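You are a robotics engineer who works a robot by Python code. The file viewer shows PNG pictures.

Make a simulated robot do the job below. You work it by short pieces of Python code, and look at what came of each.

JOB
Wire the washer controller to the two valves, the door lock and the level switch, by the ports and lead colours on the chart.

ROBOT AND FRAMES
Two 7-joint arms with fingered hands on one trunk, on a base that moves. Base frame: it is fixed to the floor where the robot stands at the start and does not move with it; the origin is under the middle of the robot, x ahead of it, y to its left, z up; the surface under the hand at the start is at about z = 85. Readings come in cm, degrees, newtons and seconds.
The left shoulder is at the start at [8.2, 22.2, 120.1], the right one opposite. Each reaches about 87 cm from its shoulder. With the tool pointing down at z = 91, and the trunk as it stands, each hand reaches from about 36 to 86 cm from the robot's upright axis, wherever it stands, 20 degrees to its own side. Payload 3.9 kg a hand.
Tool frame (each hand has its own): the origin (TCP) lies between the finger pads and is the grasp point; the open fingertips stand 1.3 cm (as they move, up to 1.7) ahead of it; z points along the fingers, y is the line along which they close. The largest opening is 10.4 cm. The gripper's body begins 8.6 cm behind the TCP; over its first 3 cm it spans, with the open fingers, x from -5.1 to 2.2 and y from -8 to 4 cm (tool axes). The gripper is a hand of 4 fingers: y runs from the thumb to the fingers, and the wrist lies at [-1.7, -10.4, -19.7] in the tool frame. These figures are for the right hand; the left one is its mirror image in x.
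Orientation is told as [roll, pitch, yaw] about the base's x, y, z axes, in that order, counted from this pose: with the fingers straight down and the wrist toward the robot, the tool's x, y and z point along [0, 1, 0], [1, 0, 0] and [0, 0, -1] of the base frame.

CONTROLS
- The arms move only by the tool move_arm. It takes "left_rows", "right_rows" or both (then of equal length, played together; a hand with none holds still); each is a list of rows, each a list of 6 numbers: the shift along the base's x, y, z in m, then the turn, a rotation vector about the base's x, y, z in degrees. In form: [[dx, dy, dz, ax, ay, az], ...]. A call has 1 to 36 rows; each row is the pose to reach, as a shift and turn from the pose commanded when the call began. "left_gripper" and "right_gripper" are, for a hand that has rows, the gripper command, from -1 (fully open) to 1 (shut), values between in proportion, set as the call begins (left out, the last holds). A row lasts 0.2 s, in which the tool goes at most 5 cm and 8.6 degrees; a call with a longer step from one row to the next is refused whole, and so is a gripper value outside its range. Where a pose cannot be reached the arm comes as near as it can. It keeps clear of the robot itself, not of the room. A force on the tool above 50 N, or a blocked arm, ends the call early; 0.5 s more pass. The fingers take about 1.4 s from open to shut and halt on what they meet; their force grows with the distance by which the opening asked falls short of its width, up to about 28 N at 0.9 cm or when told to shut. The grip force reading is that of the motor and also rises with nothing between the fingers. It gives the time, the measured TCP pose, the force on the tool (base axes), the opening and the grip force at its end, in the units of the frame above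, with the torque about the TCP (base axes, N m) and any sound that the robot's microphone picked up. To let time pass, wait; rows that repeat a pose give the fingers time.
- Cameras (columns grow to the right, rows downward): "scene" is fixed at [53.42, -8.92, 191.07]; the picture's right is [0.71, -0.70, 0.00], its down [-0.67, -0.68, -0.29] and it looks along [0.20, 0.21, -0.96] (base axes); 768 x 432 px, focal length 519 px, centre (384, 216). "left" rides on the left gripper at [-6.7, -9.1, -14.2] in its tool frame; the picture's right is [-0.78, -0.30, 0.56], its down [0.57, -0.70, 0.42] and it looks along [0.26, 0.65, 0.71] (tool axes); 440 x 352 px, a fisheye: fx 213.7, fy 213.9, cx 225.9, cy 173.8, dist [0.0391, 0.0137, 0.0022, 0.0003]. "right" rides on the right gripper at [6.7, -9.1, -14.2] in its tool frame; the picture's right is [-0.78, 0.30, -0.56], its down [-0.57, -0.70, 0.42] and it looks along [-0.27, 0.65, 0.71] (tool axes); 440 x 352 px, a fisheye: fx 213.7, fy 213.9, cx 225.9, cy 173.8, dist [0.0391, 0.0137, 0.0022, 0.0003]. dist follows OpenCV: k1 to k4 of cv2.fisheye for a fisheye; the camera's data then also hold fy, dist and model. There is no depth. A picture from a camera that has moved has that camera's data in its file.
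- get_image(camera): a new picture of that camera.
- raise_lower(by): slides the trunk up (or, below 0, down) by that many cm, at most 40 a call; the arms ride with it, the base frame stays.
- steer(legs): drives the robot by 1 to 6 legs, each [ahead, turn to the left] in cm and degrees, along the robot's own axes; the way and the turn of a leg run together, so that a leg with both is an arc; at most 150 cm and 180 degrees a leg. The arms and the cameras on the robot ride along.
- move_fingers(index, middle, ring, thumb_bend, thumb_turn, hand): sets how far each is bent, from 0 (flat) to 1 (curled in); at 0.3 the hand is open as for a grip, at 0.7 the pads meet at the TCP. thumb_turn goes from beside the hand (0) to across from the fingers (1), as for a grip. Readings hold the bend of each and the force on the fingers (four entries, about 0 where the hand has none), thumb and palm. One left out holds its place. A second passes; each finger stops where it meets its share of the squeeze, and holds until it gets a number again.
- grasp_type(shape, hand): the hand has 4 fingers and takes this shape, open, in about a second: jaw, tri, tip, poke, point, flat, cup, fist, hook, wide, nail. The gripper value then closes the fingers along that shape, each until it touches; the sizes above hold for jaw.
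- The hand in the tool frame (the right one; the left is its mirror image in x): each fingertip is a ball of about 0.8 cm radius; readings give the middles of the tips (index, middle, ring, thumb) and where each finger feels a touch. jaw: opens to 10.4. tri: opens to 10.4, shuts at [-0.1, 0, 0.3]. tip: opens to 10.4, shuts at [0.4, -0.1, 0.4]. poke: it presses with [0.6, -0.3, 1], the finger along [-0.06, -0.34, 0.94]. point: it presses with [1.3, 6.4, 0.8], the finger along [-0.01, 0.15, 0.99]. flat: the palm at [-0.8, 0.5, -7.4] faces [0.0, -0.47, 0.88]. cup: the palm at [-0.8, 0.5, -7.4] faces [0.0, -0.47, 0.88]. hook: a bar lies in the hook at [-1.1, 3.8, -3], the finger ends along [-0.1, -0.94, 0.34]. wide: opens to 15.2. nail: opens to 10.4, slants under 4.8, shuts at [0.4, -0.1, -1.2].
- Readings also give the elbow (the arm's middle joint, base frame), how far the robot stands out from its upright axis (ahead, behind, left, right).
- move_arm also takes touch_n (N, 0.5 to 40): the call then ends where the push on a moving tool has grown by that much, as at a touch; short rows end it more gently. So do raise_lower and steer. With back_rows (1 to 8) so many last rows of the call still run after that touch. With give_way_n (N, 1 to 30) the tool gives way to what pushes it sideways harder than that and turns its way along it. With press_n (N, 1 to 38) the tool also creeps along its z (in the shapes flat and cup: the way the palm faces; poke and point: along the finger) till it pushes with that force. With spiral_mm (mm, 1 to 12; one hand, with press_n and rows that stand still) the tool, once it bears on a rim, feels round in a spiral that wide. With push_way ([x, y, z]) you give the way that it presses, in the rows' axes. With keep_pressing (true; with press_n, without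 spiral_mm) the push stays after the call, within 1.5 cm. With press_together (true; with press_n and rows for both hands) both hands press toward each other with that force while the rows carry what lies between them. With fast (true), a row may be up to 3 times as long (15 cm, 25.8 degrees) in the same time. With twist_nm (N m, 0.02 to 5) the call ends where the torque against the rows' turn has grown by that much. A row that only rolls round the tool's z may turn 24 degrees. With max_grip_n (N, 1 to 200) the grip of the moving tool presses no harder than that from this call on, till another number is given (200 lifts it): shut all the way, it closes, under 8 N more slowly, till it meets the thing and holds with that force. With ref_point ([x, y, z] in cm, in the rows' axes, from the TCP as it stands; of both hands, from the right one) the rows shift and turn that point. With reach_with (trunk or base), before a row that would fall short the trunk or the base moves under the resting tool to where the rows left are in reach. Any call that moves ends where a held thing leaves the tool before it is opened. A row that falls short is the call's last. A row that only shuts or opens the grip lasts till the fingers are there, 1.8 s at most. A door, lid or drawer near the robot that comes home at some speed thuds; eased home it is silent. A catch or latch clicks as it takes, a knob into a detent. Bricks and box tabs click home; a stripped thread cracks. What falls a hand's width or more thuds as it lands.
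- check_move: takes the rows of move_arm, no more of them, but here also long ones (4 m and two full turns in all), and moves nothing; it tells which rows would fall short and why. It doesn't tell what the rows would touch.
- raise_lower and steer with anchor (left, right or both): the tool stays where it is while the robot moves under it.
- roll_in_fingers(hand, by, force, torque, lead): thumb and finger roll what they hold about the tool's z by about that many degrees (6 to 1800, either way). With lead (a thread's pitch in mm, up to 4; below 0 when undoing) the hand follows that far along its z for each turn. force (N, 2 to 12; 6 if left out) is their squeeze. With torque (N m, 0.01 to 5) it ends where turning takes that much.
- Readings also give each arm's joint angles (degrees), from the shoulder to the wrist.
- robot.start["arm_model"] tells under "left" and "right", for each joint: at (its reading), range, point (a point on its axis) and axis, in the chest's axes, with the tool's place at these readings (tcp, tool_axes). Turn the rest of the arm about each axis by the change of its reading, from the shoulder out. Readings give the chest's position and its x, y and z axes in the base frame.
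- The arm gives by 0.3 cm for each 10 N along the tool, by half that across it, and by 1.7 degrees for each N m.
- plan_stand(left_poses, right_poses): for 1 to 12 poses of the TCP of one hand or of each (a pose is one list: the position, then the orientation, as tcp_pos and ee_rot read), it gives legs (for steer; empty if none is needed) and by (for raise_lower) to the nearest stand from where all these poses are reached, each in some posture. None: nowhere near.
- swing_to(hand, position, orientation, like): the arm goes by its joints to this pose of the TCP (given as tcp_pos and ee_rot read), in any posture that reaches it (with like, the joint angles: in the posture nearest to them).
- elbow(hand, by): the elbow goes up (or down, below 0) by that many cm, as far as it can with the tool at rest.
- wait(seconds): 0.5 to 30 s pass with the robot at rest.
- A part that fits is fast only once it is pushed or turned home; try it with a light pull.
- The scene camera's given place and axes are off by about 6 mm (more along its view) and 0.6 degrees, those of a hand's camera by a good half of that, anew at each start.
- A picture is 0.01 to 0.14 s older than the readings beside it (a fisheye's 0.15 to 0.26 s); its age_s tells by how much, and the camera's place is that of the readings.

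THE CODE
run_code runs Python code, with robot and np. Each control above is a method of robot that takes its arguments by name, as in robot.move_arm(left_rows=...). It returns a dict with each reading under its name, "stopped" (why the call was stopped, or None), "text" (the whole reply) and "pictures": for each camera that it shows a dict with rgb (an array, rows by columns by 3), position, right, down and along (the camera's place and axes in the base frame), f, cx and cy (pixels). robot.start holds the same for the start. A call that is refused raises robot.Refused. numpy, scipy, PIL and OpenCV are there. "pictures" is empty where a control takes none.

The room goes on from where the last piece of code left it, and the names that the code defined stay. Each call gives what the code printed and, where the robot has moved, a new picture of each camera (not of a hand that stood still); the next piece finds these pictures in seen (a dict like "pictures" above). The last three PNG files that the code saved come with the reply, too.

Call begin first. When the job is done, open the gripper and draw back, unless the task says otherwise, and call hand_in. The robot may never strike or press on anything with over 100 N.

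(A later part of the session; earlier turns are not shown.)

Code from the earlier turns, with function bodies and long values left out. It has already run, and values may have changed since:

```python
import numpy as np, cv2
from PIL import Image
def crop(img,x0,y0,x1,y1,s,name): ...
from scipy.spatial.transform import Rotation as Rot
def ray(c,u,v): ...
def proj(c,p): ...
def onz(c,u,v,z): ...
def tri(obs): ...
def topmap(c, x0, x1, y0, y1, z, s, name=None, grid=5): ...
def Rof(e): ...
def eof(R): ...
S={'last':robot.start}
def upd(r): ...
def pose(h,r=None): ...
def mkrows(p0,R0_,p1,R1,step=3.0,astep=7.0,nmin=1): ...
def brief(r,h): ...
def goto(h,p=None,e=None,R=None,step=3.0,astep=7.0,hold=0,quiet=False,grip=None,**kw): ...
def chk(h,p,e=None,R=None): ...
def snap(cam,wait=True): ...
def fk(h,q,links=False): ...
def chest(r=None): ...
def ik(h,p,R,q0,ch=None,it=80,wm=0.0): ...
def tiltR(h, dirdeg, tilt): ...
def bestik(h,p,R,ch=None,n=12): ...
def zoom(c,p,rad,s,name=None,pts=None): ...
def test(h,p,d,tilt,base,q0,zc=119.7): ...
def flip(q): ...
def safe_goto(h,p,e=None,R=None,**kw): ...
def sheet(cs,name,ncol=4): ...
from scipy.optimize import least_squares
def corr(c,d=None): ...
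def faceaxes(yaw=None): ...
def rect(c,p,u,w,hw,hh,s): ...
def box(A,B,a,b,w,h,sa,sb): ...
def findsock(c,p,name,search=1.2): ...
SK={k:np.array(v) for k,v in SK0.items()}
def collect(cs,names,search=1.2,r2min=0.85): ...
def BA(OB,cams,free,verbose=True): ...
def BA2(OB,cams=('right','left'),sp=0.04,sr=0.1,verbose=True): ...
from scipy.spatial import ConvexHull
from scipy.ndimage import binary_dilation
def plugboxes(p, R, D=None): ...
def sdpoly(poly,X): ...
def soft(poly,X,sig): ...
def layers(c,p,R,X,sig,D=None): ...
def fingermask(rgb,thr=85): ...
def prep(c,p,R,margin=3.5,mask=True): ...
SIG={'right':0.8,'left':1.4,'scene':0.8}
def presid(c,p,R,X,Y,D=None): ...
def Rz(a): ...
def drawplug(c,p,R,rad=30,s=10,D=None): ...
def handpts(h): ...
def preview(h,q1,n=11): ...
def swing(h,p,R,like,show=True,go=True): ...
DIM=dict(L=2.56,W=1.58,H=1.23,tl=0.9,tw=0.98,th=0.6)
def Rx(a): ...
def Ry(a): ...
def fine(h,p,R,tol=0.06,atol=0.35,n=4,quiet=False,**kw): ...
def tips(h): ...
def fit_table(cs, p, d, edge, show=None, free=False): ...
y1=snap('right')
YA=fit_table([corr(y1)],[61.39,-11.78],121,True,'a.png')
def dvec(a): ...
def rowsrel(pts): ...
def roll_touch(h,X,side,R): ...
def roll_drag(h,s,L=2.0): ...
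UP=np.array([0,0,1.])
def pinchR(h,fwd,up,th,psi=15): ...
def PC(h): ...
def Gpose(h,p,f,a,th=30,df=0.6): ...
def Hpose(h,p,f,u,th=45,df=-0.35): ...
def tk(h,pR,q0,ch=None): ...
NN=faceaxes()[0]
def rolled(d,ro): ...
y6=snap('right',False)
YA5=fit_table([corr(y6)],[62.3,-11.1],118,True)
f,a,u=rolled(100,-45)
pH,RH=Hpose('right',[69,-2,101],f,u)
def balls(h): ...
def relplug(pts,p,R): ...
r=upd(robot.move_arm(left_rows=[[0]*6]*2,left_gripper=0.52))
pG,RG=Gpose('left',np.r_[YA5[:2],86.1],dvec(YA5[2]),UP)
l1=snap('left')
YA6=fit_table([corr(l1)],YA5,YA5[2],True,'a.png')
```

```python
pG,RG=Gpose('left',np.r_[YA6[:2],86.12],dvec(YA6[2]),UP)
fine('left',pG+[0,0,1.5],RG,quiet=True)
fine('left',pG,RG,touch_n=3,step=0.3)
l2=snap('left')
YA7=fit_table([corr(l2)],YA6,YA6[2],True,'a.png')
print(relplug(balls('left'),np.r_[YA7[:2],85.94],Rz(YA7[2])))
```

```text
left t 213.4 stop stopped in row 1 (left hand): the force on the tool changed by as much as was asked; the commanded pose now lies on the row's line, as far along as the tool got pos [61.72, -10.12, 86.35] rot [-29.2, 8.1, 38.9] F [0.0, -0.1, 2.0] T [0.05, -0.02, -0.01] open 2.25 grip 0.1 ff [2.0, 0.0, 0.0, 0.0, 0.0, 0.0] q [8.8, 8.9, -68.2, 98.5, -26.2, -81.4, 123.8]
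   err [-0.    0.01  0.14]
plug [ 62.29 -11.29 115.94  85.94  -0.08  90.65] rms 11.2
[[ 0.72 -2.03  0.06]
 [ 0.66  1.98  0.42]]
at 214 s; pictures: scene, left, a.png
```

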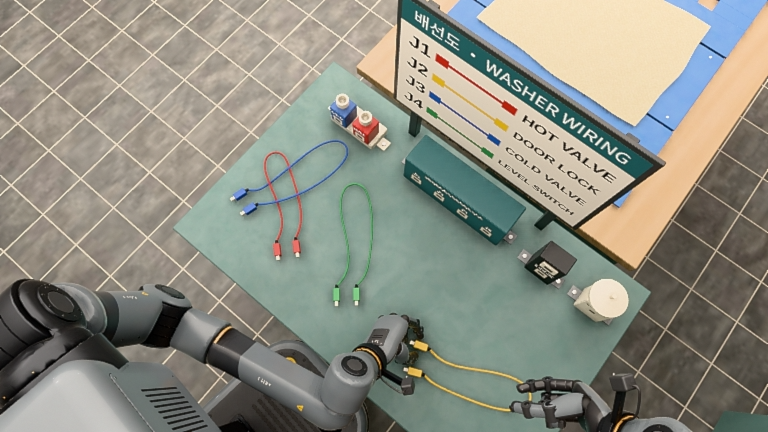

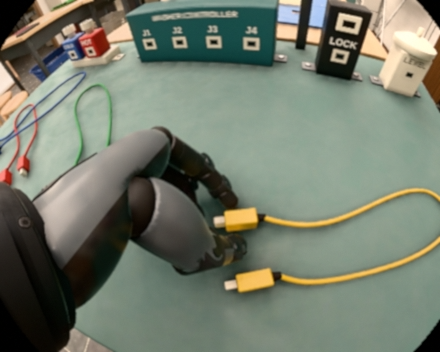

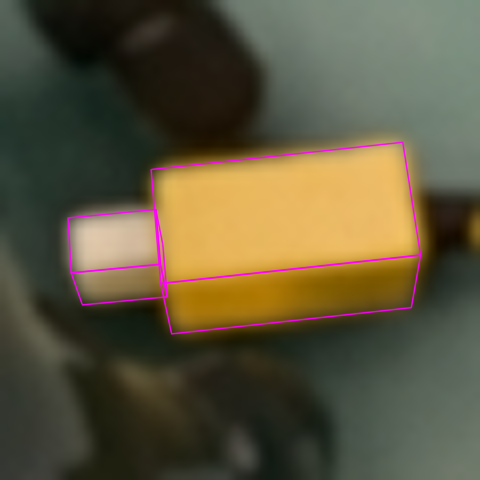

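```python
upd(robot.move_arm(left_rows=rowsrel([[0,0,0.08]])))
r=upd(robot.move_arm(left_rows=[[0]*6]*6,left_gripper=1,max_grip_n=15)); brief(r,'left'); print(tips('left'))
l3=snap('left'); brief(S['last'],'left')
YA8=fit_table([corr(l3)],YA7,YA7[2],True,'a.png',free=True)
print(relplug(balls('left'),np.r_[YA8[:2],85.94],Rz(YA8[2])))
print(r['text'])
```

```text
left t 216.7 stop None pos [61.88, -10.21, 86.25] rot [-29.0, 8.1, 38.9] F [0.4, 0.6, -0.3] T [-0.01, 0.0, 0.0] open 0.9 grip 6.6 ff [6.6, 0.0, 0.1, 0.0, 6.7, 0.0] q [8.9, 8.8, -68.1, 98.4, -26.1, -81.4, 123.8]
[[-0.75  1.07  0.41]
 [ 1.11 -0.33 -5.73]
 [ 3.01 -0.57 -6.38]
 [ 0.14 -1.16  0.35]]
left t 217.2 stop None pos [61.88, -10.21, 86.25] rot [-29.0, 8.1, 38.9] F [0.0, -0.5, -0.1] T [-0.03, 0.0, 0.04] open 0.9 grip 7.4 ff [6.7, 0.1, 0.0, 0.1, 6.7, 0.1] q [8.9, 8.8, -68.1, 98.4, -26.1, -81.4, 123.8]
plug [ 62.17 -11.28 109.41  85.87  -3.69  91.76] rms 17.1
[[ 0.65 -1.36  0.16]
 [ 0.66  1.04  0.1 ]]
clock: 216.7
left_tcp_pos: [61.88, -10.21, 86.25]
left_ee_rot: [-29.0, 8.1, 38.9]
left_ft_force: [0.4, 0.6, -0.3]
left_mean force: [-0.12, 0.08, 0.36]
left_ft_torque: [-0.01, 0.0, 0.0]
left_opening: 0.9
left_grip_force: 6.6
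left_shape: tip
left_bend: [0.68, 1.0, 1.0, 0.67, 1.0]
left_finger forces: [6.6, 0.0, 0.1, 0.0, 6.7, 0.0]
left_fingertips: [[-0.75, 1.07, 0.41], [1.11, -0.33, -5.73], [3.01, -0.57, -6.38], [0.14, -1.16, 0.35]]
left_touch: [[-0.64, 0.6, 0.41], -, -, [-0.14, -0.6, 0.28]]
left_joint angles: [8.9, 8.8, -68.1, 98.4, -26.1, -81.4, 123.8]
left_elbow: [32.62, 23.95, 101.23]
right_tcp_pos: [66.07, -27.07, 107.93]
right_ee_rot: [31.8, 54.1, -7.2]
right_ft_force: [0.9, 0.4, -0.7]
right_mean force: [0.22, 0.02, -0.14]
right_ft_torque: [-0.02, 0.01, -0.03]
right_opening: 3.01
right_grip_force: 0.1
right_shape: tip
right_bend: [0.58, 0.93, 0.95, 0.59, 1.0]
right_finger forces: [0.1, 0.0, 0.0, 0.0, 0.0, 0.1]
right_fingertips: [[0.89, 2.27, 0.41], [-1.07, -0.32, -4.54], [-2.99, -0.71, -5.36], [-0.04, -2.38, 0.3]]
right_joint angles: [39.6, 83.3, -47.4, 87.3, -63.3, 83.6, -141.0]
right_elbow: [38.53, -49.29, 129.08]
left joints allow a turn about the tool's z of: [360.0, -30.0]
trunk travel left (down, up): [-75.0, 19.0]
robot x, y, heading: [19.76, 0.35, -0.2]
stands out: [56.0, 23.5, 29.8, 55.4]
chest position: [19.9, -0.08, 129.76]
chest axes: [[1.0, 0.0, -0.0001], [0.0, 1.0, 0.0002], [0.0001, -0.0002, 1.0]]
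at 217 s; pictures: scene, left, a.png
```

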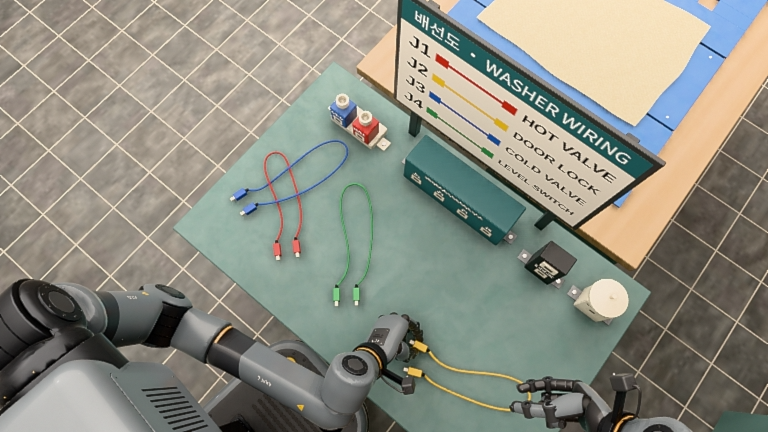

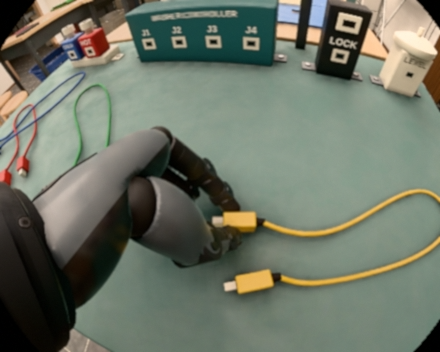

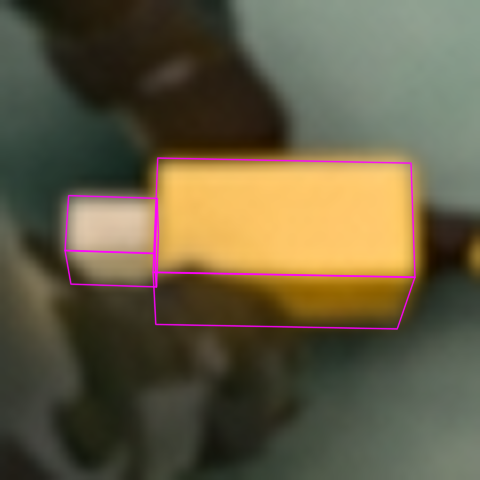

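```python
def inhand(h,c,p,R):
    return c['tR'].T@(p-c['tp']),c['tR'].T@R
def fit_free(cs,p,R,h=None,show=None,wpos=0,wrot=0,verbose=True,ballw=150):
    # 6-dof fit; with h the plug is kept between that hand's tips
    x=np.zeros(6)
    def un(x): return p+x[:3],Rot.from_rotvec(x[3:],degrees=True).as_matrix()@R
    B=balls(h) if h else None
    if h: ax=int(np.argmax(abs((B[0]-B[1])@R)))
    def pri(x):
        r=[x[:3]*wpos,x[3:]*wrot]
        if h:
            pp,RR=un(x); b=(B-pp)@RR; d=b[0]-b[1]; d/=np.linalg.norm(d)
            r+=[[b.mean(0)[ax]*ballw*10],np.delete(d,ax)*ballw*20]
        return np.concatenate(r)
    for it in range(3):
        data=[(c,*prep(c,*un(x),margin=5 if it==0 else 3.5)) for c in cs]
        o=least_squares(lambda x:np.concatenate([presid(c,*un(x),X,Y) for c,X,Y in data]+[pri(x)]),x,x_scale=[.1,.1,.1,2,2,2],loss='soft_l1',f_scale=15,max_nfev=20); x=o.x
    pp,RR=un(x)
    if show: Image.fromarray(np.hstack([drawplug(c,pp,RR,32,9) for c in cs])).save(show)
    if verbose:
        print('fit moved',np.round(x,2),'rms',round(np.sqrt((o.fun**2).mean()),1),'p',np.round(pp,2),'ypr',np.round(Rot.from_matrix(RR).as_euler('ZYX',degrees=True),1))
        if h: print(' balls in plug',relplug(B,pp,RR).tolist())
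    return pp,RR
pP,RP=fit_free([corr(l3)],np.r_[YA8[:2],85.94],Rz(YA8[2])@Rx(90),'left',wpos=100,wrot=3)
HOLD={'left':inhand('left',l3,pP,RP)}
def held(h):
    p,R=pose(h); return p+R@HOLD[h][0],R@HOLD[h][1]
p0,Rc=pose('left'); goto('left',p0+[0,0,9],step=0.8)
l4=snap('left'); print(tips('left'),S['last']['left_grip_force'])
pP,RP=fit_free([corr(l4)],*held('left'),'left',show='a.png',wpos=30,wrot=1)
```

```text
fit moved [ 0.04  0.02 -0.15  3.35  1.9   0.24] rms 17.6 p [ 62.21 -11.26  85.79] ypr [109.6  -3.8  90.7]
 balls in plug [[0.66, 0.28, 1.32], [0.68, 0.19, -1.08]]
left t 219.9 stop None pos [61.89, -10.12, 95.13] rot [-29.0, 8.1, 38.9] F [-0.1, 0.7, -0.9] T [0.01, -0.02, 0.02] open 0.8 grip 7.1 ff [6.8, 0.1, 0.0, 0.1, 6.9, 0.1] q [10.5, 5.6, -65.4, 109.9, -24.9, -94.0, 115.2]
[[-0.75  1.07  0.41]
 [ 1.1  -0.16 -5.85]
 [ 3.04 -0.44 -6.53]
 [-0.01 -1.17  0.34]] 6.7
fit moved [ 0.15  0.05 -0.38  2.75 -1.83  4.47] rms 20.8 p [ 62.37 -11.14  94.28] ypr [114.3  -5.7  87.9]
 balls in plug [[0.62, 0.59, 1.23], [0.71, 0.68, -1.12]]
at 221 s; pictures: scene, left, a.png
```

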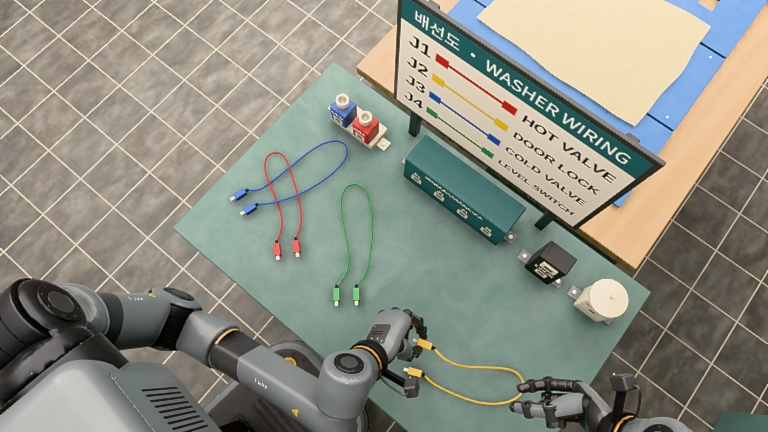

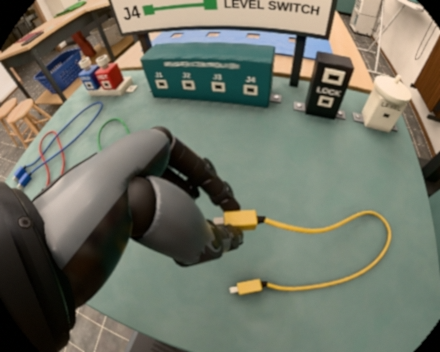

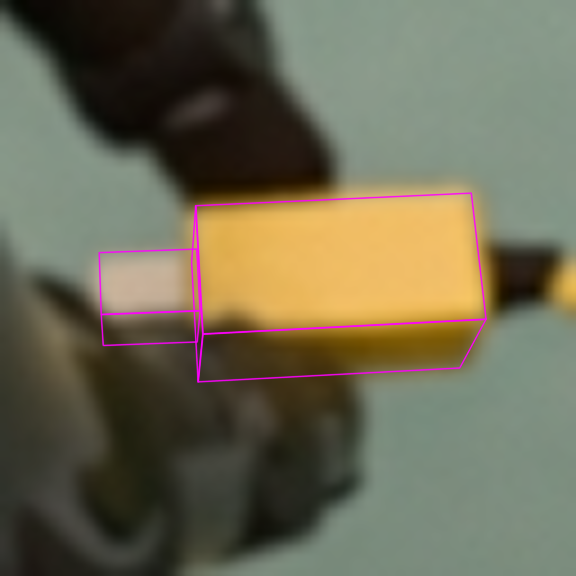

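```python
from scipy.ndimage import distance_transform_edt, gaussian_filter
GAM={'right':1.0,'left':1.0,'scene':1.0}
def lin(c,Y): g=GAM[c['cam']]; return 255*(np.maximum(Y,0)/255.)**g
def prep(c,p,R,margin=3.5,mask=True):
    sg=SIG[c['cam']]; out=1.3*sg+1.0+(margin-3.5); mg=out+0.5
    BX=plugboxes(p,R); uv=proj(c,np.vstack(BX)); H,W=c['rgb'].shape[:2]
    x0,y0=np.maximum(np.floor(uv.min(0)-mg-3),0).astype(int); x1,y1=np.minimum(np.ceil(uv.max(0)+mg+3),[W-1,H-1]).astype(int)
    U,V=np.meshgrid(np.arange(x0,x1+1),np.arange(y0,y1+1)); X=np.stack([U.ravel(),V.ravel()],1).astype(float)
    sb,st=[sdpoly((lambda q:q[ConvexHull(q).vertices])(proj(c,B)),X).min(1).reshape(U.shape) for B in BX]
    sd=np.maximum(sb,st); I=c['rgb'][y0:y1+1,x0:x1+1].astype(float); IL=lin(c,I)
    idx=distance_transform_edt(sd>-out,return_distances=False,return_indices=True)
    B=gaussian_filter(IL[idx[0],idx[1]],(0.7,0.7,0))
    k=sd>-mg
    if mask:
        mx=I.max(-1); sat=(mx-I.min(-1))/(mx+1)
        oc=((sb>1.0+0.5*sg)&(st<-1.5*sg)&((sat<0.25)&(mx<170)|(mx<70)))|((st>1.0+0.5*sg)&(mx<75))
        k&=~binary_dilation(oc,iterations=int(2+2*sg))
    k=k.ravel()
    return X[k],np.hstack([IL.reshape(-1,3)[k],B.reshape(-1,3)[k]])
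def presid(c,p,R,X,YB,D=None):
    wb,fb,wt,ft=layers(c,p,R,X,SIG[c['cam']],D); bg=1-wb-wt
    Y=YB[:,:3]-bg[:,None]*YB[:,3:]; Xc=(X-X.mean(0))/20
    A=np.array([wb,wt,wb*Xc[:,0],wb*Xc[:,1]]+[wb*f for f in fb]+[wt*f for f in ft]).T; lam=np.array([1e-3,1e-3,2,2]+[0.3]*6+[1.0]*6)
    co=np.linalg.solve(A.T@A+np.diag(lam),A.T@Y)
    return (A@co-Y).ravel()
for g in [1.0,2.2]:
  for sg in [1.0,1.4,1.8]:
    GAM['left']=g; SIG['left']=sg; print(g,sg,end=' ')
    fit_free([corr(l2)],np.r_[YA7[:2],85.97],Rz(YA7[2])@Rx(90),wpos=10,wrot=1)
for g in [1.0,2.2]:
  for sg in [0.5,0.8,1.1]:
    GAM['right']=g; SIG['right']=sg; print(g,sg,end=' ')
    fit_free([corr(y1)],np.r_[YA[:2],85.97],Rz(YA[2])@Rx(90),wpos=10,wrot=1)
```

```text
1.0 1.0 fit moved [ 0.01 -0.   -0.01  2.02  0.59  0.85] rms 9.0 p [ 62.3  -11.29  85.96] ypr [116.8  -2.1  89.6]
1.0 1.4 fit moved [ 0.03  0.   -0.06  1.85  0.35  0.91] rms 8.3 p [ 62.32 -11.28  85.91] ypr [116.9  -1.8  89.5]
1.0 1.8 fit moved [ 0.05  0.   -0.09  1.49 -0.2   0.84] rms 9.2 p [ 62.34 -11.28  85.88] ypr [116.8  -1.2  89.2]
2.2 1.0 fit moved [ 0.13  0.08 -0.39  4.14  0.78  2.12] rms 8.6 p [ 62.42 -11.21  85.58] ypr [118.1  -4.   88.8]
2.2 1.4 fit moved [ 0.12  0.09 -0.38  5.52  1.42  2.77] rms 7.7 p [ 62.41 -11.2   85.59] ypr [118.8  -5.6  88.7]
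2.2 1.8 fit moved [ 0.15  0.09 -0.46  4.76  0.71  2.51] rms 8.6 p [ 62.44 -11.2   85.51] ypr [118.5  -4.6  88.5]
1.0 0.5 fit moved [ 0.15 -0.02 -0.2  -0.05 -4.   -0.65] rms 10.0 p [ 61.52 -11.81  85.77] ypr [120.6   2.1  86.6]
1.0 0.8 fit moved [ 0.14 -0.03 -0.19 -0.12 -3.71 -0.65] rms 8.5 p [ 61.52 -11.81  85.78] ypr [120.6   2.   86.9]
1.0 1.1 fit moved [ 0.13 -0.03 -0.18 -0.42 -3.63 -0.71] rms 9.2 p [ 61.5  -11.82  85.79] ypr [120.5   2.2  87.1]
2.2 0.5 fit moved [ 0.28 -0.02 -0.48 -0.1  -3.32 -0.63] rms 10.7 p [ 61.65 -11.8   85.49] ypr [120.6   1.8  87.2]
2.2 0.8 fit moved [ 0.28 -0.02 -0.49 -0.41 -3.43 -0.82] rms 8.6 p [ 61.66 -11.81  85.48] ypr [120.4   2.1  87.3]
2.2 1.1 fit moved [ 0.27 -0.03 -0.49 -0.91 -3.37 -0.99] rms 9.4 p [ 61.65 -11.81  85.48] ypr [120.2   2.5  87.6]
at 221 s; pictures: none, as the robot has not moved
```

```python
GAM.update(right=1.0,left=1.0); SIG.update(right=0.8,left=1.4)
pP,RP=fit_free([corr(l4)],*held('left'),'left',show='a.png',wpos=30,wrot=1)
HOLD['left']=inhand('left',l4,pP,RP)
def toolfor(h,p,R):
    Rt=R@HOLD[h][1].T; return np.array(p,float)-Rt@HOLD[h][0],Rt
def plugR(f,u): return np.array([f,np.cross(u,f),u]).T
# plug frame: x forward, y wide way, z thin way (= side from which the receiver comes)
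print(np.round(RP,2))
f,a,u=rolled(105,-45)
PH=np.array([68,-6,100.])
pt,Rt=toolfor('left',PH,plugR(f,u))
print(tk('left',(pt,Rt),S['last']['left_joint angles']))
chk('left',pt,R=Rt)
```

```text
fit moved [-0.02  0.    0.16  3.18 -2.81  5.77] rms 10.8 p [ 62.2  -11.19  94.81] ypr [115.7  -5.6  86.8]
 balls in plug [[0.5, 0.03, 1.41], [0.65, 0.16, -0.94]]
[[-0.43 -0.01  0.9 ]
 [ 0.9  -0.11  0.43]
 [ 0.1   0.99  0.05]]
e0.0 m36 [1, 19, -60, 108, -67, -57, 118] el[29, 29, 102]
every row is in reach
left fingertips at the last pose, as now bent (base frame): [[68.8, -5.3, 101.2], [63.6, -1.7, 103.1], [62.9, 0.1, 102.3], [67.0, -5.6, 99.6]]
at 221 s; pictures: scene, a.png
```

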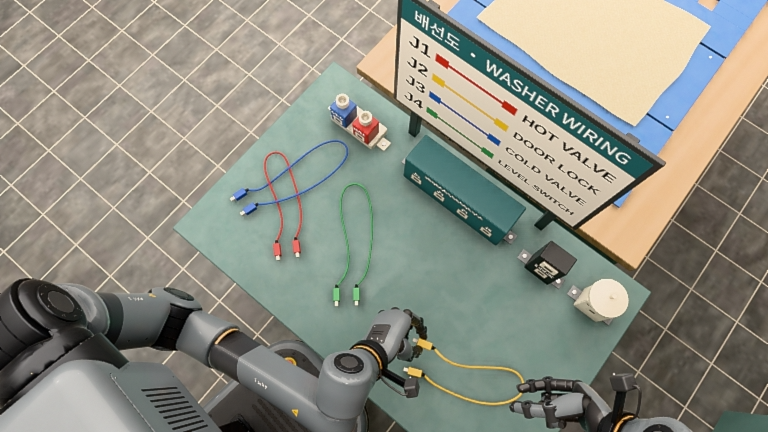

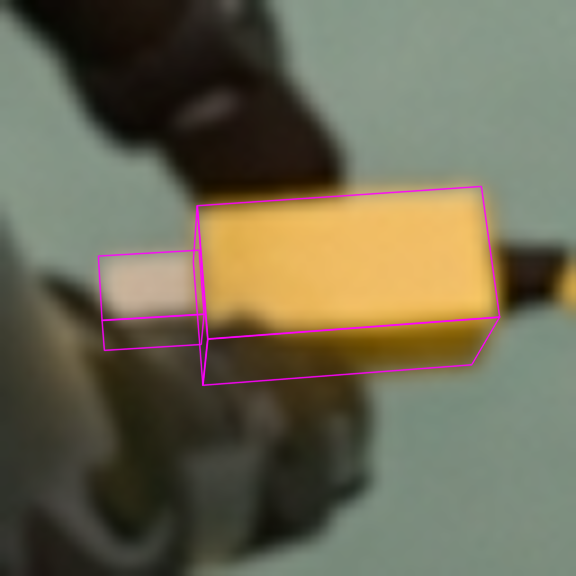

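```python
def Gpose(h,p,f,a,th=30,df=0.6):
    R=pinchR(h,-np.array(f),a,th,20); return np.array(p)+df*np.array(f)-R@PC(h),R
def Hpose(h,p,f,u,th=45,df=-0.35):
    R=pinchR(h,f,u,th,17); return np.array(p)+df*np.array(f)-R@PC(h),R
def PC(h): return np.array([0.39 if h=='right' else -0.39,-0.03,0.35])
goto('left',pt,R=Rt,step=1.5,astep=4)
pP,RP=held('left')
pH,RH=Hpose('right',pP,RP[:,0],RP[:,2])
stand=pH-RH[:,2]*7
print(tk('right',(stand,RH),S['last']['right_joint angles']),tk('right',(pH,RH),S['last']['right_joint angles']))
chk('right',stand,R=RH); chk('right',pH,R=RH)
```

```text
left t 223.2 stop None pos [67.73, -4.82, 100.48] rot [-44.5, -31.6, 29.4] F [-0.6, 0.6, -0.7] T [-0.02, -0.01, 0.0] open 0.8 grip 6.5 ff [6.7, 0.0, 0.0, 0.0, 6.9, 0.0] q [17.7, 28.9, -72.8, 109.9, -56.2, -71.8, 128.0]
e0.0 m36 [61, 56, -66, 74, -70, 79, -129] el[50, -41, 126] e0.0 m42 [57, 56, -66, 84, -75, 73, -122] el[49, -41, 124]
every row is in reach
right fingertips at the last pose, as now bent (base frame): [[74.2, -9.8, 102.0], [75.1, -14.0, 106.1], [74.4, -16.0, 106.3], [71.1, -10.3, 105.7]]
every row is in reach
right fingertips at the last pose, as now bent (base frame): [[69.6, -5.9, 98.5], [70.4, -10.2, 102.6], [69.8, -12.1, 102.8], [66.5, -6.4, 102.2]]
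at 224 s; pictures: scene, left
```

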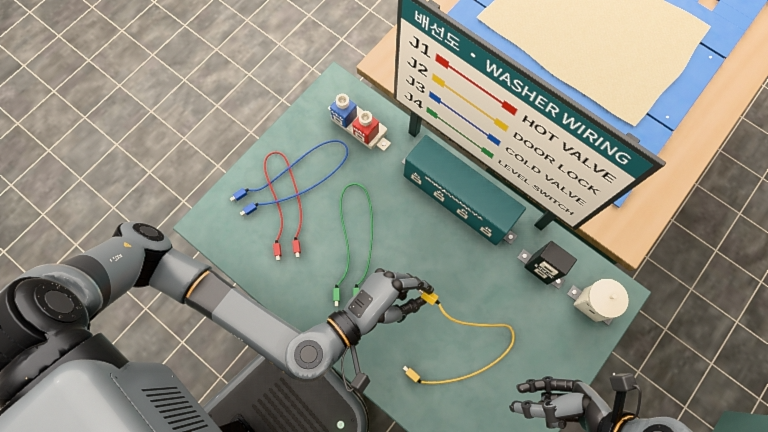

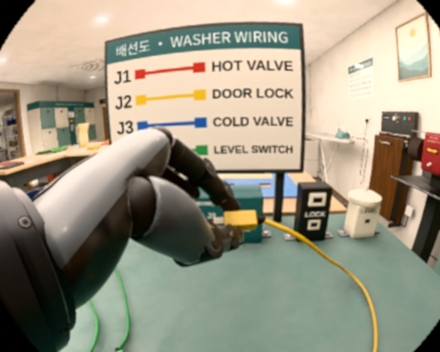

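```python
goto('right',stand+[1,-3,3],R=RH,quiet=True)
goto('right',stand,R=RH)
r1=snap('right'); l5=snap('left',False)
pP,RP=fit_free([corr(r1),corr(l5)],*held('left'),'left',show='a.png',wpos=10,wrot=1,ballw=30)
```

```text
right t 227.2 stop None pos [72.91, -10.36, 103.63] rot [27.5, 55.1, -7.2] F [0.3, 0.8, 0.2] T [0.01, -0.01, -0.02] open 3.01 grip 0.2 ff [0.0, 0.0, 0.1, 0.1, 0.0, 0.0] q [56.5, 53.6, -57.1, 72.9, -77.2, 83.8, -127.8]
fit moved [-0.01 -0.08  0.06 -1.44  2.94 -4.36] rms 11.7 p [ 68.15  -6.16 100.21] ypr [100.7   1.1  48.1]
 balls in plug [[0.64, 0.08, 1.36], [0.65, 0.09, -1.06]]
at 228 s; pictures: scene, right, a.png
```

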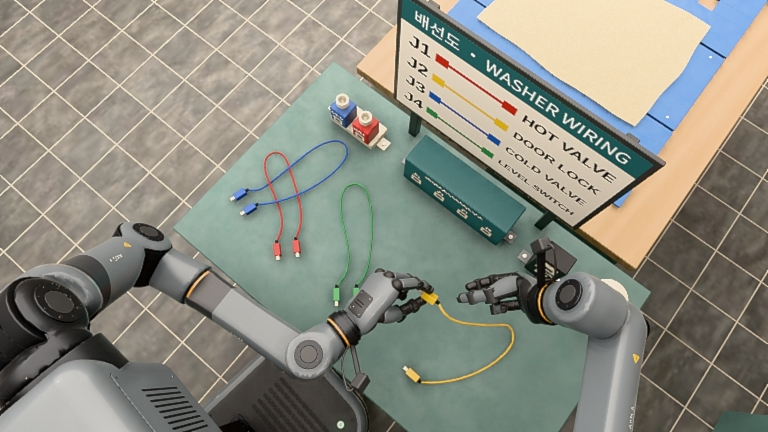

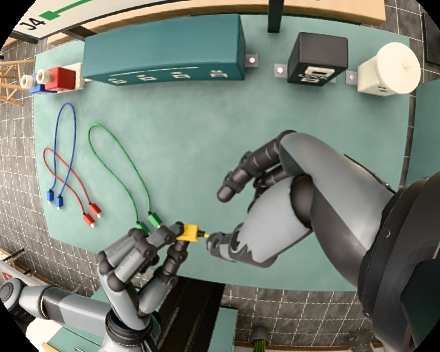

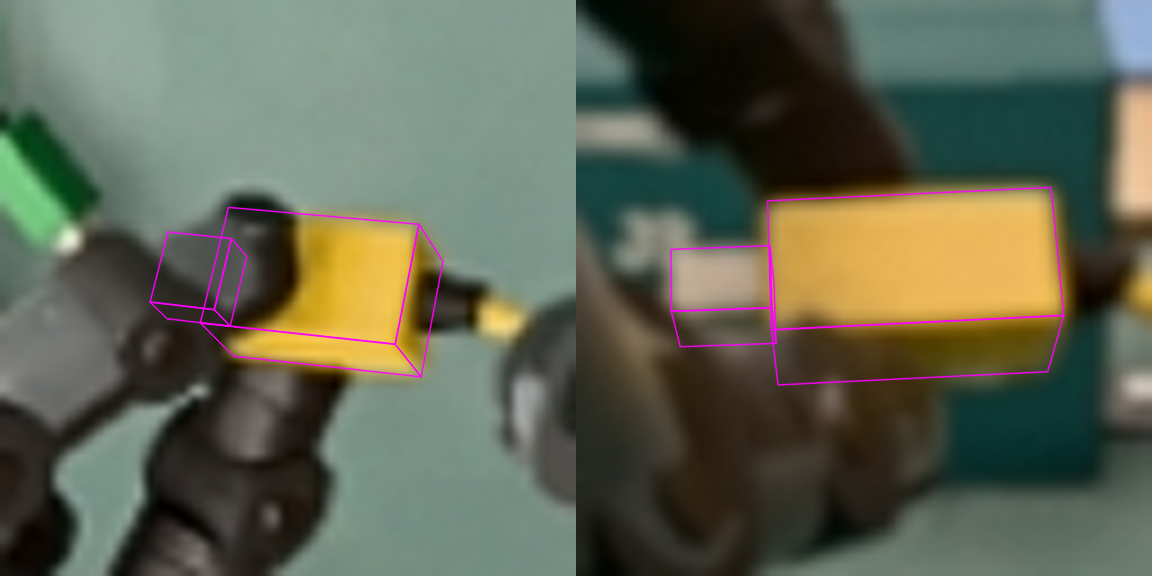

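```python
HOLD['left']=inhand('left',l5,pP,RP)
upd(robot.move_arm(right_rows=[[0]*6]*2,right_gripper=0.48)); print(tips('right'),S['last']['right_opening'])
pH,RH=Hpose('right',pP,RP[:,0],RP[:,2],df=-0.4)
fine('right',pH-RH[:,2]*2.5,RH,tol=0.1)
r2=snap('right'); l6=snap('left',False)
pP,RP=fit_free([corr(r2),corr(l6)],*held('left'),'left',show='a.png',wpos=10,wrot=1,ballw=30)
print(relplug(balls('right'),pP,RP))
pH,RH=Hpose('right',pP,RP[:,0],RP[:,2],df=-0.4)
chk('right',pH,R=RH)
```

```text
[[ 0.91  2.04  0.41]
 [-1.11 -0.35 -4.54]
 [-2.99 -0.71 -5.36]
 [ 0.06 -2.19  0.25]] 2.58
right t 232.5 stop None pos [69.74, -8.56, 101.5] rot [23.6, 57.6, -14.8] F [0.4, 0.2, -0.4] T [0.04, 0.01, 0.0] open 2.53 grip 0.0 ff [0.0, 0.0, 0.1, 0.1, 0.0, 0.0] q [53.5, 54.5, -58.4, 80.0, -78.8, 80.5, -118.2]
   err [-0.12 -0.01  0.  ]
fit moved [-0.08  0.06  0.03  1.71 -0.86 -1.76] rms 13.6 p [ 68.06  -6.11 100.26] ypr [98.9 -0.5 46.9]
 balls in plug [[0.7, 0.04, 1.54], [0.7, -0.06, -1.02]]
[[-2.23 -2.16  1.66]
 [-2.    2.12  2.15]]
every row is in reach
right fingertips at the last pose, as now bent (base frame): [[69.4, -6.3, 98.8], [70.1, -10.7, 102.6], [69.3, -12.6, 102.8], [66.7, -6.5, 102.1]]
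at 233 s; pictures: scene, right, a.png
```

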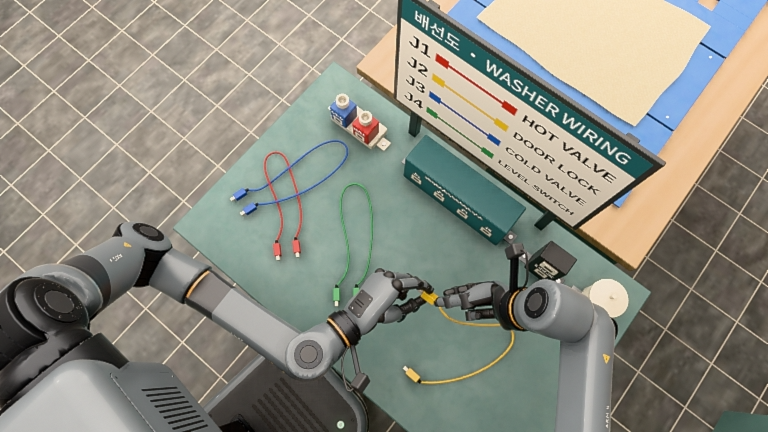

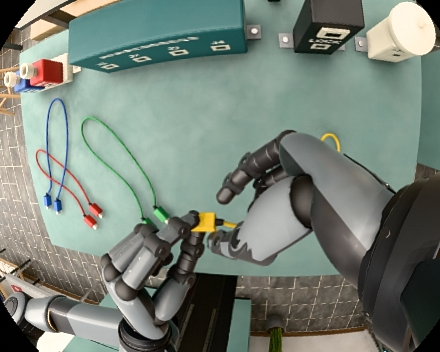

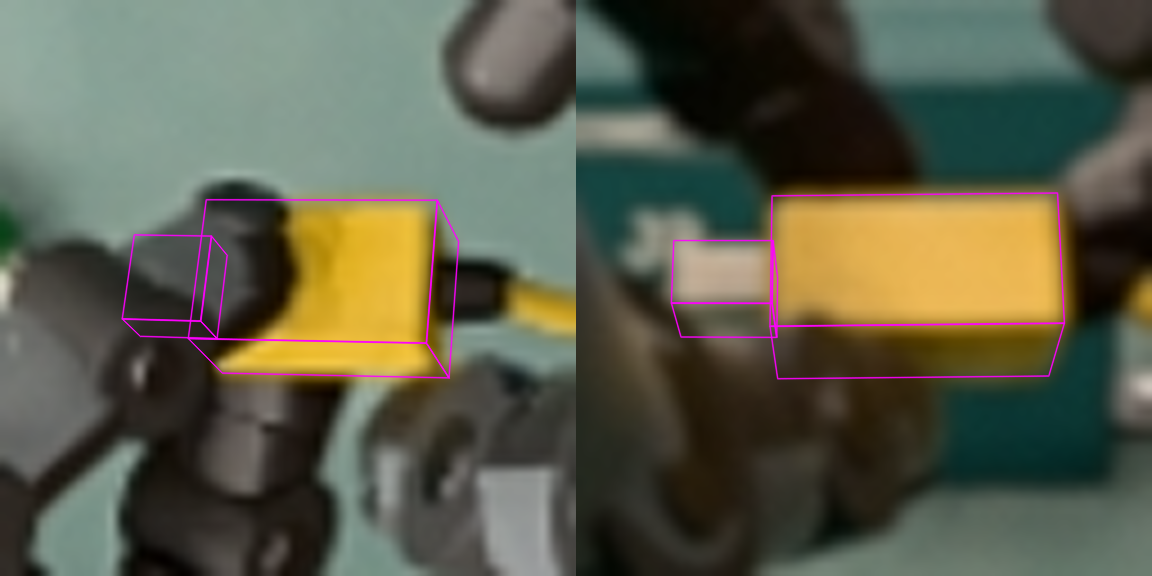

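```python
pH,RH=Hpose('right',pP+0.08*RP[:,2],RP[:,0],RP[:,2],df=-0.4)
fine('right',pH,RH,tol=0.1,step=0.4,touch_n=3)
r3=snap('right'); l7=snap('left',False); print(S['last']['left_finger forces'],S['last']['right_finger forces'])
pP2,RP2=fit_free([corr(r3),corr(l7)],pP,RP,'left',show='a.png',wpos=10,wrot=1,ballw=30)
print(relplug(balls('right'),pP2,RP2))
```

```text
right t 237.5 stop None pos [68.24, -7.02, 100.29] rot [28.0, 57.4, -13.0] F [-0.1, -0.7, 0.4] T [0.0, -0.02, 0.02] open 2.53 grip 0.0 ff [0.1, 0.0, 0.0, 0.0, 0.0, 0.1] q [50.1, 55.3, -57.9, 84.4, -79.2, 75.9, -115.4]
   err [ 0.05 -0.   -0.06]
[6.3, 0.1, 0.0, 0.1, 6.4, 0.0] [0.0, 0.0, 0.1, 0.0, 0.0, 0.0]
fit moved [-0.06  0.01  0.03  0.7   1.67  3.54] rms 16.4 p [ 68.01  -6.1  100.29] ypr [102.4  -1.5  48.4]
 balls in plug [[0.62, -0.01, 1.59], [0.69, 0.08, -0.99]]
[[-0.59 -2.24  0.02]
 [-0.18  2.05  0.33]]
at 238 s; pictures: scene, right, a.png
```

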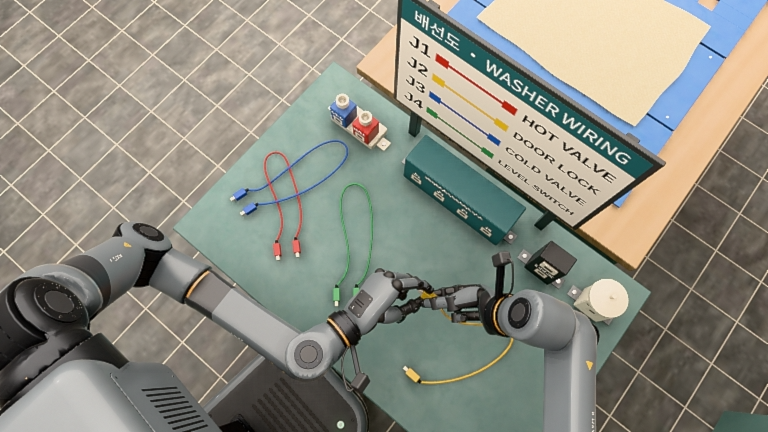

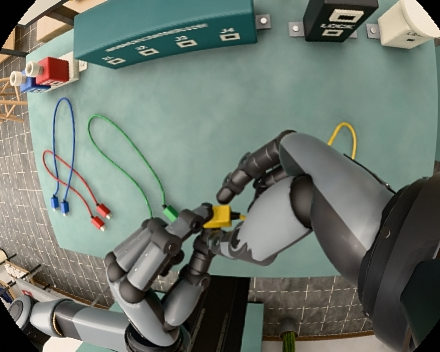

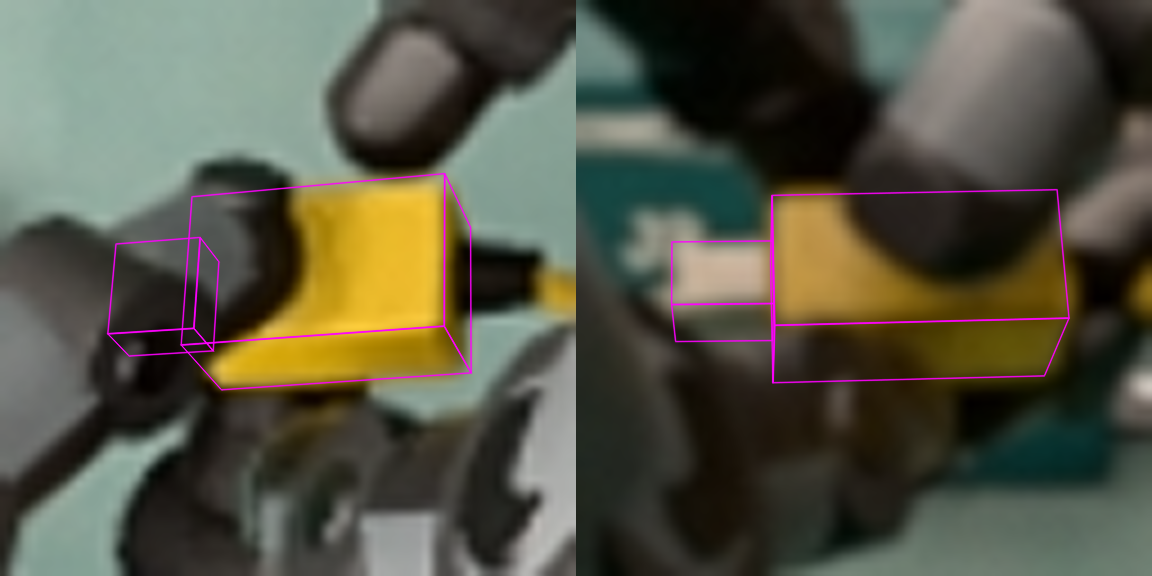

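```python
def show_touch(r):
    for l in r['text'].split('\n'):
        if 'touch' in l or 'finger forces' in l or 'fingertips' in l or 'opening' in l or 'grip_force' in l or 'mean force' in l: print('  ',l)
r=upd(robot.move_arm(right_rows=[[0]*6]*8,right_gripper=1,max_grip_n=200)); show_touch(r); print(r['stopped'])
r4=snap('right'); l8=snap('left',False)
pP3,RP3=fit_free([corr(r4),corr(l8)],pP2,RP2,None,show='a.png',wpos=10,wrot=1)
print(relplug(balls('right'),pP3,RP3))
```

```text
left_mean force: [-0.34, -1.75, 0.84]
   left_opening: 0.8
   left_grip_force: 15.1
   left_finger forces: [13.7, 0.0, 0.0, 0.1, 13.4, 0.0]
   left_fingertips: [[-0.8, 1.04, 0.4], [1.1, -0.16, -5.85], [3.04, -0.44, -6.53], [0.12, -1.24, 0.24]]
   left_touch: [[-0.64, 0.62, 0.39], -, -, [-0.07, -0.64, 0.2]]
   right_mean force: [0.54, 1.8, -0.01]
   right_opening: 1.02
   right_grip_force: 28.0
   right_finger forces: [27.1, 0.0, 0.0, 0.0, 24.6, 0.0]
   right_fingertips: [[0.84, 1.23, 0.37], [-1.04, -0.28, -5.73], [-2.94, -0.64, -6.39], [-0.33, -1.22, 0.18]]
   right_touch: [[0.64, 0.78, 0.31], -, -, [-0.11, -0.68, 0.23]]
None
fit moved [ 0.05  0.08 -0.    2.09  2.34 -1.65] rms 14.3 p [ 68.06  -6.01 100.28] ypr [100.7  -4.   50.3]
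[[-0.4  -1.47  0.32]
 [-0.5   1.14  0.15]]
at 241 s; pictures: scene, right, a.png
```

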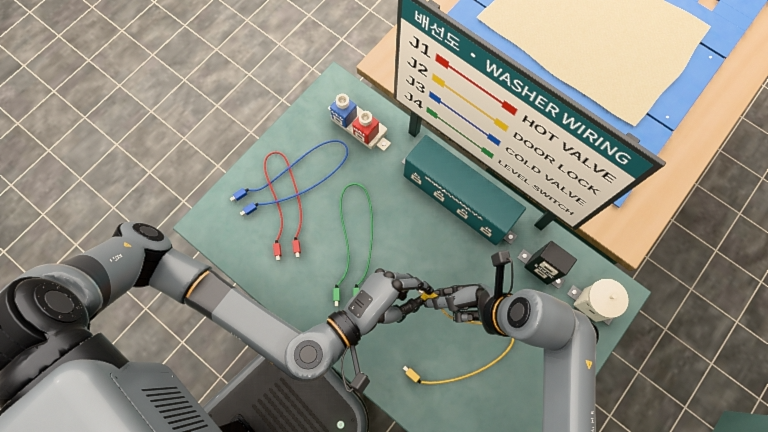

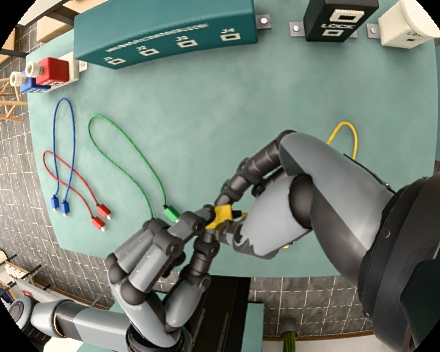

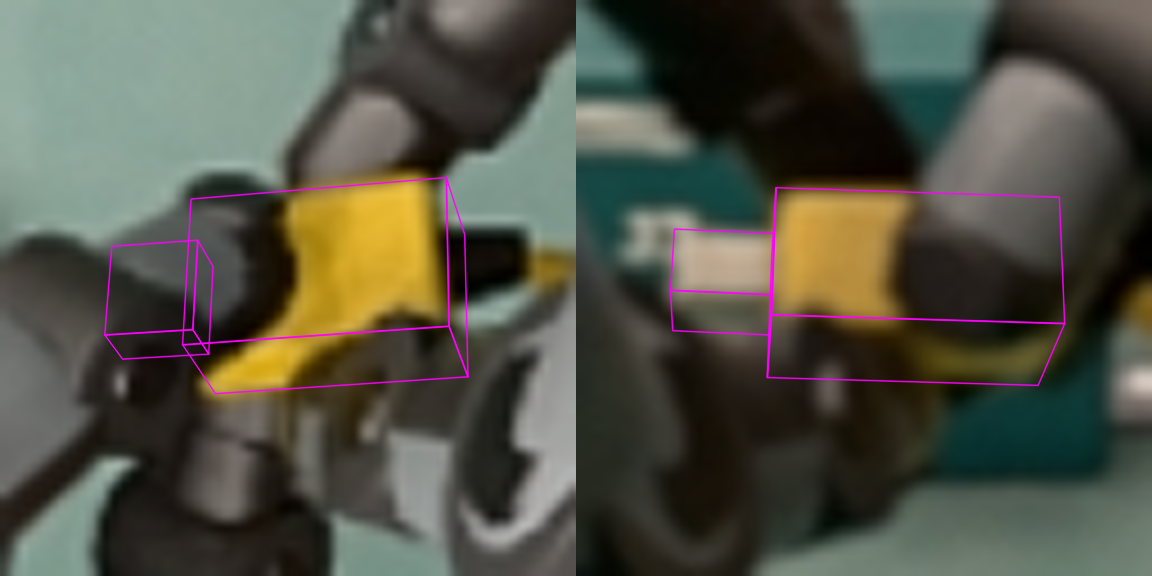

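```python
r=upd(robot.move_arm(left_rows=[[0]*6]*4,left_gripper=0.55)); show_touch(r); print(r['stopped'])
p0,Rc=pose('left')
goto('left',p0-Rc[:,2]*2.5+RP3[:,0]*1.0,step=0.6,quiet=True)
goto('left',p0-Rc[:,2]*5+RP3[:,0]*3.0,step=1.5,quiet=True)
r5=snap('right'); l9=snap('left',False); show_touch(S['last'])
pP,RP=fit_free([corr(r5),corr(l9)],pP3,RP3,'right',show='a.png',wpos=10,wrot=1,ballw=10)
HOLD['right']=inhand('right',r5,pP,RP)
```

```text
left_mean force: [-0.13, -0.71, 0.46]
   left_opening: 2.34
   left_grip_force: 0.1
   left_finger forces: [0.0, 0.0, 0.1, 0.0, 0.1, 0.0]
   left_fingertips: [[-0.83, 1.77, 0.38], [1.08, -0.43, -4.6], [2.95, -0.72, -5.35], [0.05, -2.04, 0.23]]
   right_mean force: [0.37, 0.78, 0.15]
   right_opening: 1.02
   right_grip_force: 27.7
   right_finger forces: [28.0, 0.0, 0.1, 0.0, 28.1, 0.1]
   right_fingertips: [[0.84, 1.23, 0.37], [-1.14, -0.25, -5.88], [-3.0, -0.46, -6.45], [-0.14, -1.16, 0.19]]
   right_touch: [[0.57, 0.8, 0.32], -, -, [0.01, -0.74, 0.15]]
None
   left_mean force: [0.02, 0.08, 0.46]
   left_opening: 2.34
   left_grip_force: 0.0
   left_finger forces: [0.0, 0.1, 0.0, 0.0, 0.0, 0.1]
   left_fingertips: [[-0.83, 1.77, 0.38], [1.08, -0.43, -4.6], [2.95, -0.72, -5.35], [0.05, -2.04, 0.23]]
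   right_mean force: [0.52, -0.13, -0.29]
   right_opening: 0.99
   right_grip_force: 28.0
   right_finger forces: [28.5, 0.0, 0.1, 0.0, 28.3, 0.1]
   right_fingertips: [[0.84, 1.23, 0.37], [-1.14, -0.25, -5.88], [-3.0, -0.46, -6.45], [0.01, -1.13, 0.18]]
   right_touch: [[0.59, 0.86, 0.28], -, -, [0.21, -0.68, 0.29]]
fit moved [-0.03  0.12  0.15  1.6  -4.88 -0.48] rms 16.7 p [ 68.03  -5.9  100.44] ypr [100.6  -4.6  45.2]
 balls in plug [[-0.7, -1.38, 0.06], [-0.71, 1.13, 0.2]]
at 246 s; pictures: scene, left, a.png
```

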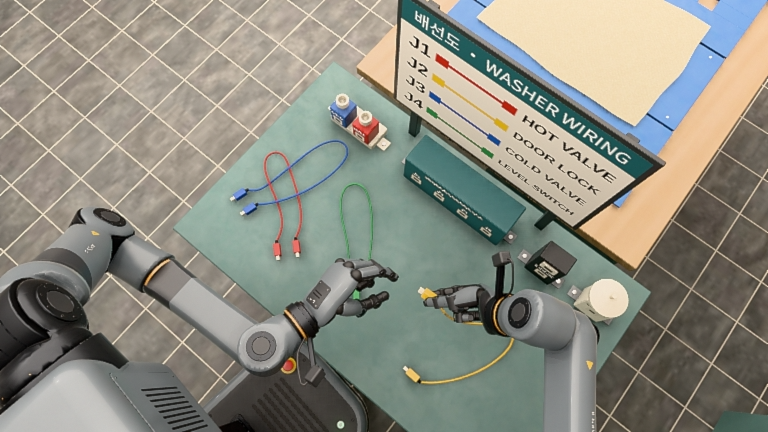

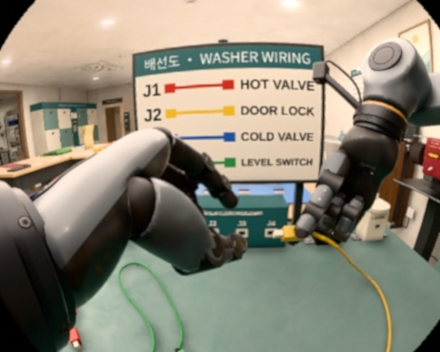

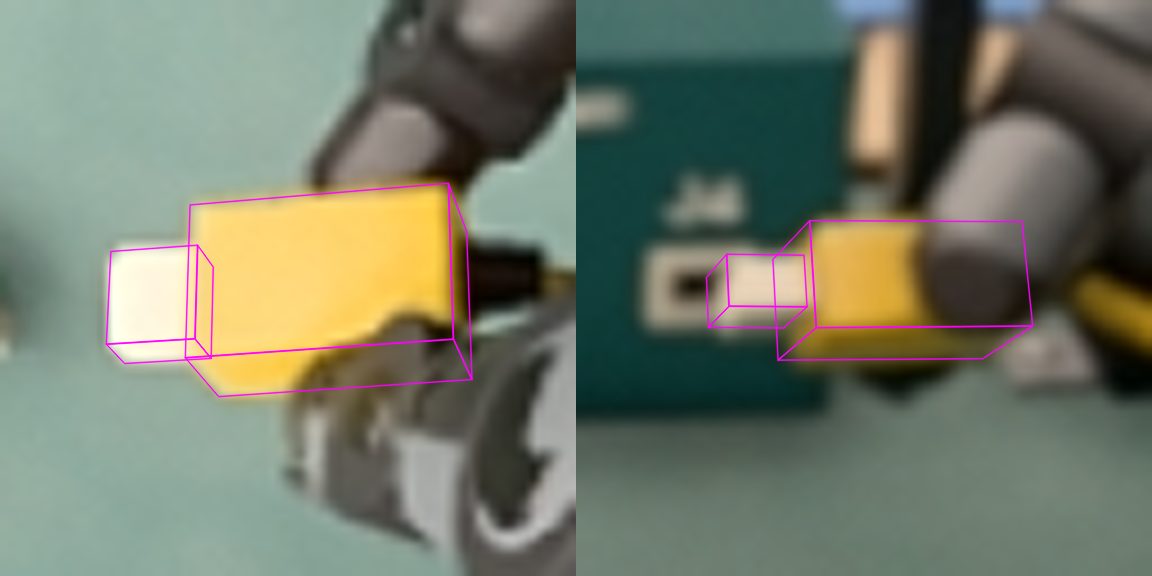

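```python
goto('left',[62,14,104],quiet=True)
RS=plugR(NN,UP)
def front(k,gap): return SK[k]-NN*(gap+DIM['L']/2+DIM['tl'])
pt,Rt=toolfor('right',front('lock',12)+[0,0,7],RS)
print(tk('right',(pt,Rt),S['last']['right_joint angles']))
safe_goto('right',pt,R=Rt,step=1.5,astep=4)
pt,Rt=toolfor('right',front('lock',4),RS)
safe_goto('right',pt,R=Rt,step=1.0,astep=4)
r6=snap('right'); show_touch(S['last'])
pP,RP=fit_free([corr(r6)],*held('right'),'right',show='a.png',wpos=60,wrot=1,ballw=10)
```

```text
e0.0 m30 [86, 51, -106, 106, -129, 85, 22] el[54, -36, 133]
right t 253.1 stop None pos [74.04, -19.41, 95.86] rot [42.0, 13.0, -99.9] F [-0.3, -0.5, 0.1] T [-0.02, -0.01, 0.03] open 1.0 grip 28.0 ff [28.4, 0.0, 0.0, 0.1, 28.4, 0.0] q [53.5, 54.1, -69.0, 109.3, -150.7, 100.6, 3.3]
right t 255.8 stop None pos [81.84, -18.71, 89.05] rot [41.8, 13.1, -99.9] F [0.1, 0.4, 0.2] T [0.0, -0.01, -0.02] open 1.0 grip 28.0 ff [28.4, 0.0, 0.0, 0.0, 28.3, 0.0] q [58.9, 41.9, -77.4, 83.3, -150.4, 86.5, 1.8]
   left_mean force: [0.02, 0.36, 0.07]
   left_opening: 2.34
   left_grip_force: 0.0
   left_finger forces: [0.0, 0.0, 0.1, 0.0, 0.0, 0.1]
   left_fingertips: [[-0.83, 1.77, 0.38], [1.08, -0.43, -4.6], [2.95, -0.72, -5.35], [0.05, -2.04, 0.23]]
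   right_mean force: [-0.24, 0.31, 0.09]
   right_opening: 1.0
   right_grip_force: 27.4
   right_finger forces: [28.4, 0.0, 0.0, 0.1, 28.4, 0.0]
   right_fingertips: [[0.84, 1.23, 0.37], [-1.14, -0.25, -5.88], [-3.0, -0.46, -6.45], [0.11, -1.29, 0.2]]
   right_touch: [[0.69, 0.86, 0.37], -, -, [0.27, -0.8, 0.27]]
fit moved [-0.09 -0.33 -0.51 -2.61 -2.63  0.09] rms 16.8 p [ 82.86 -18.9   88.58] ypr [ 6.9 -2.  -2.8]
 balls in plug [[-0.55, -1.09, 0.54], [-0.42, 1.52, 0.89]]
at 256 s; pictures: scene, right, left, a.png
```

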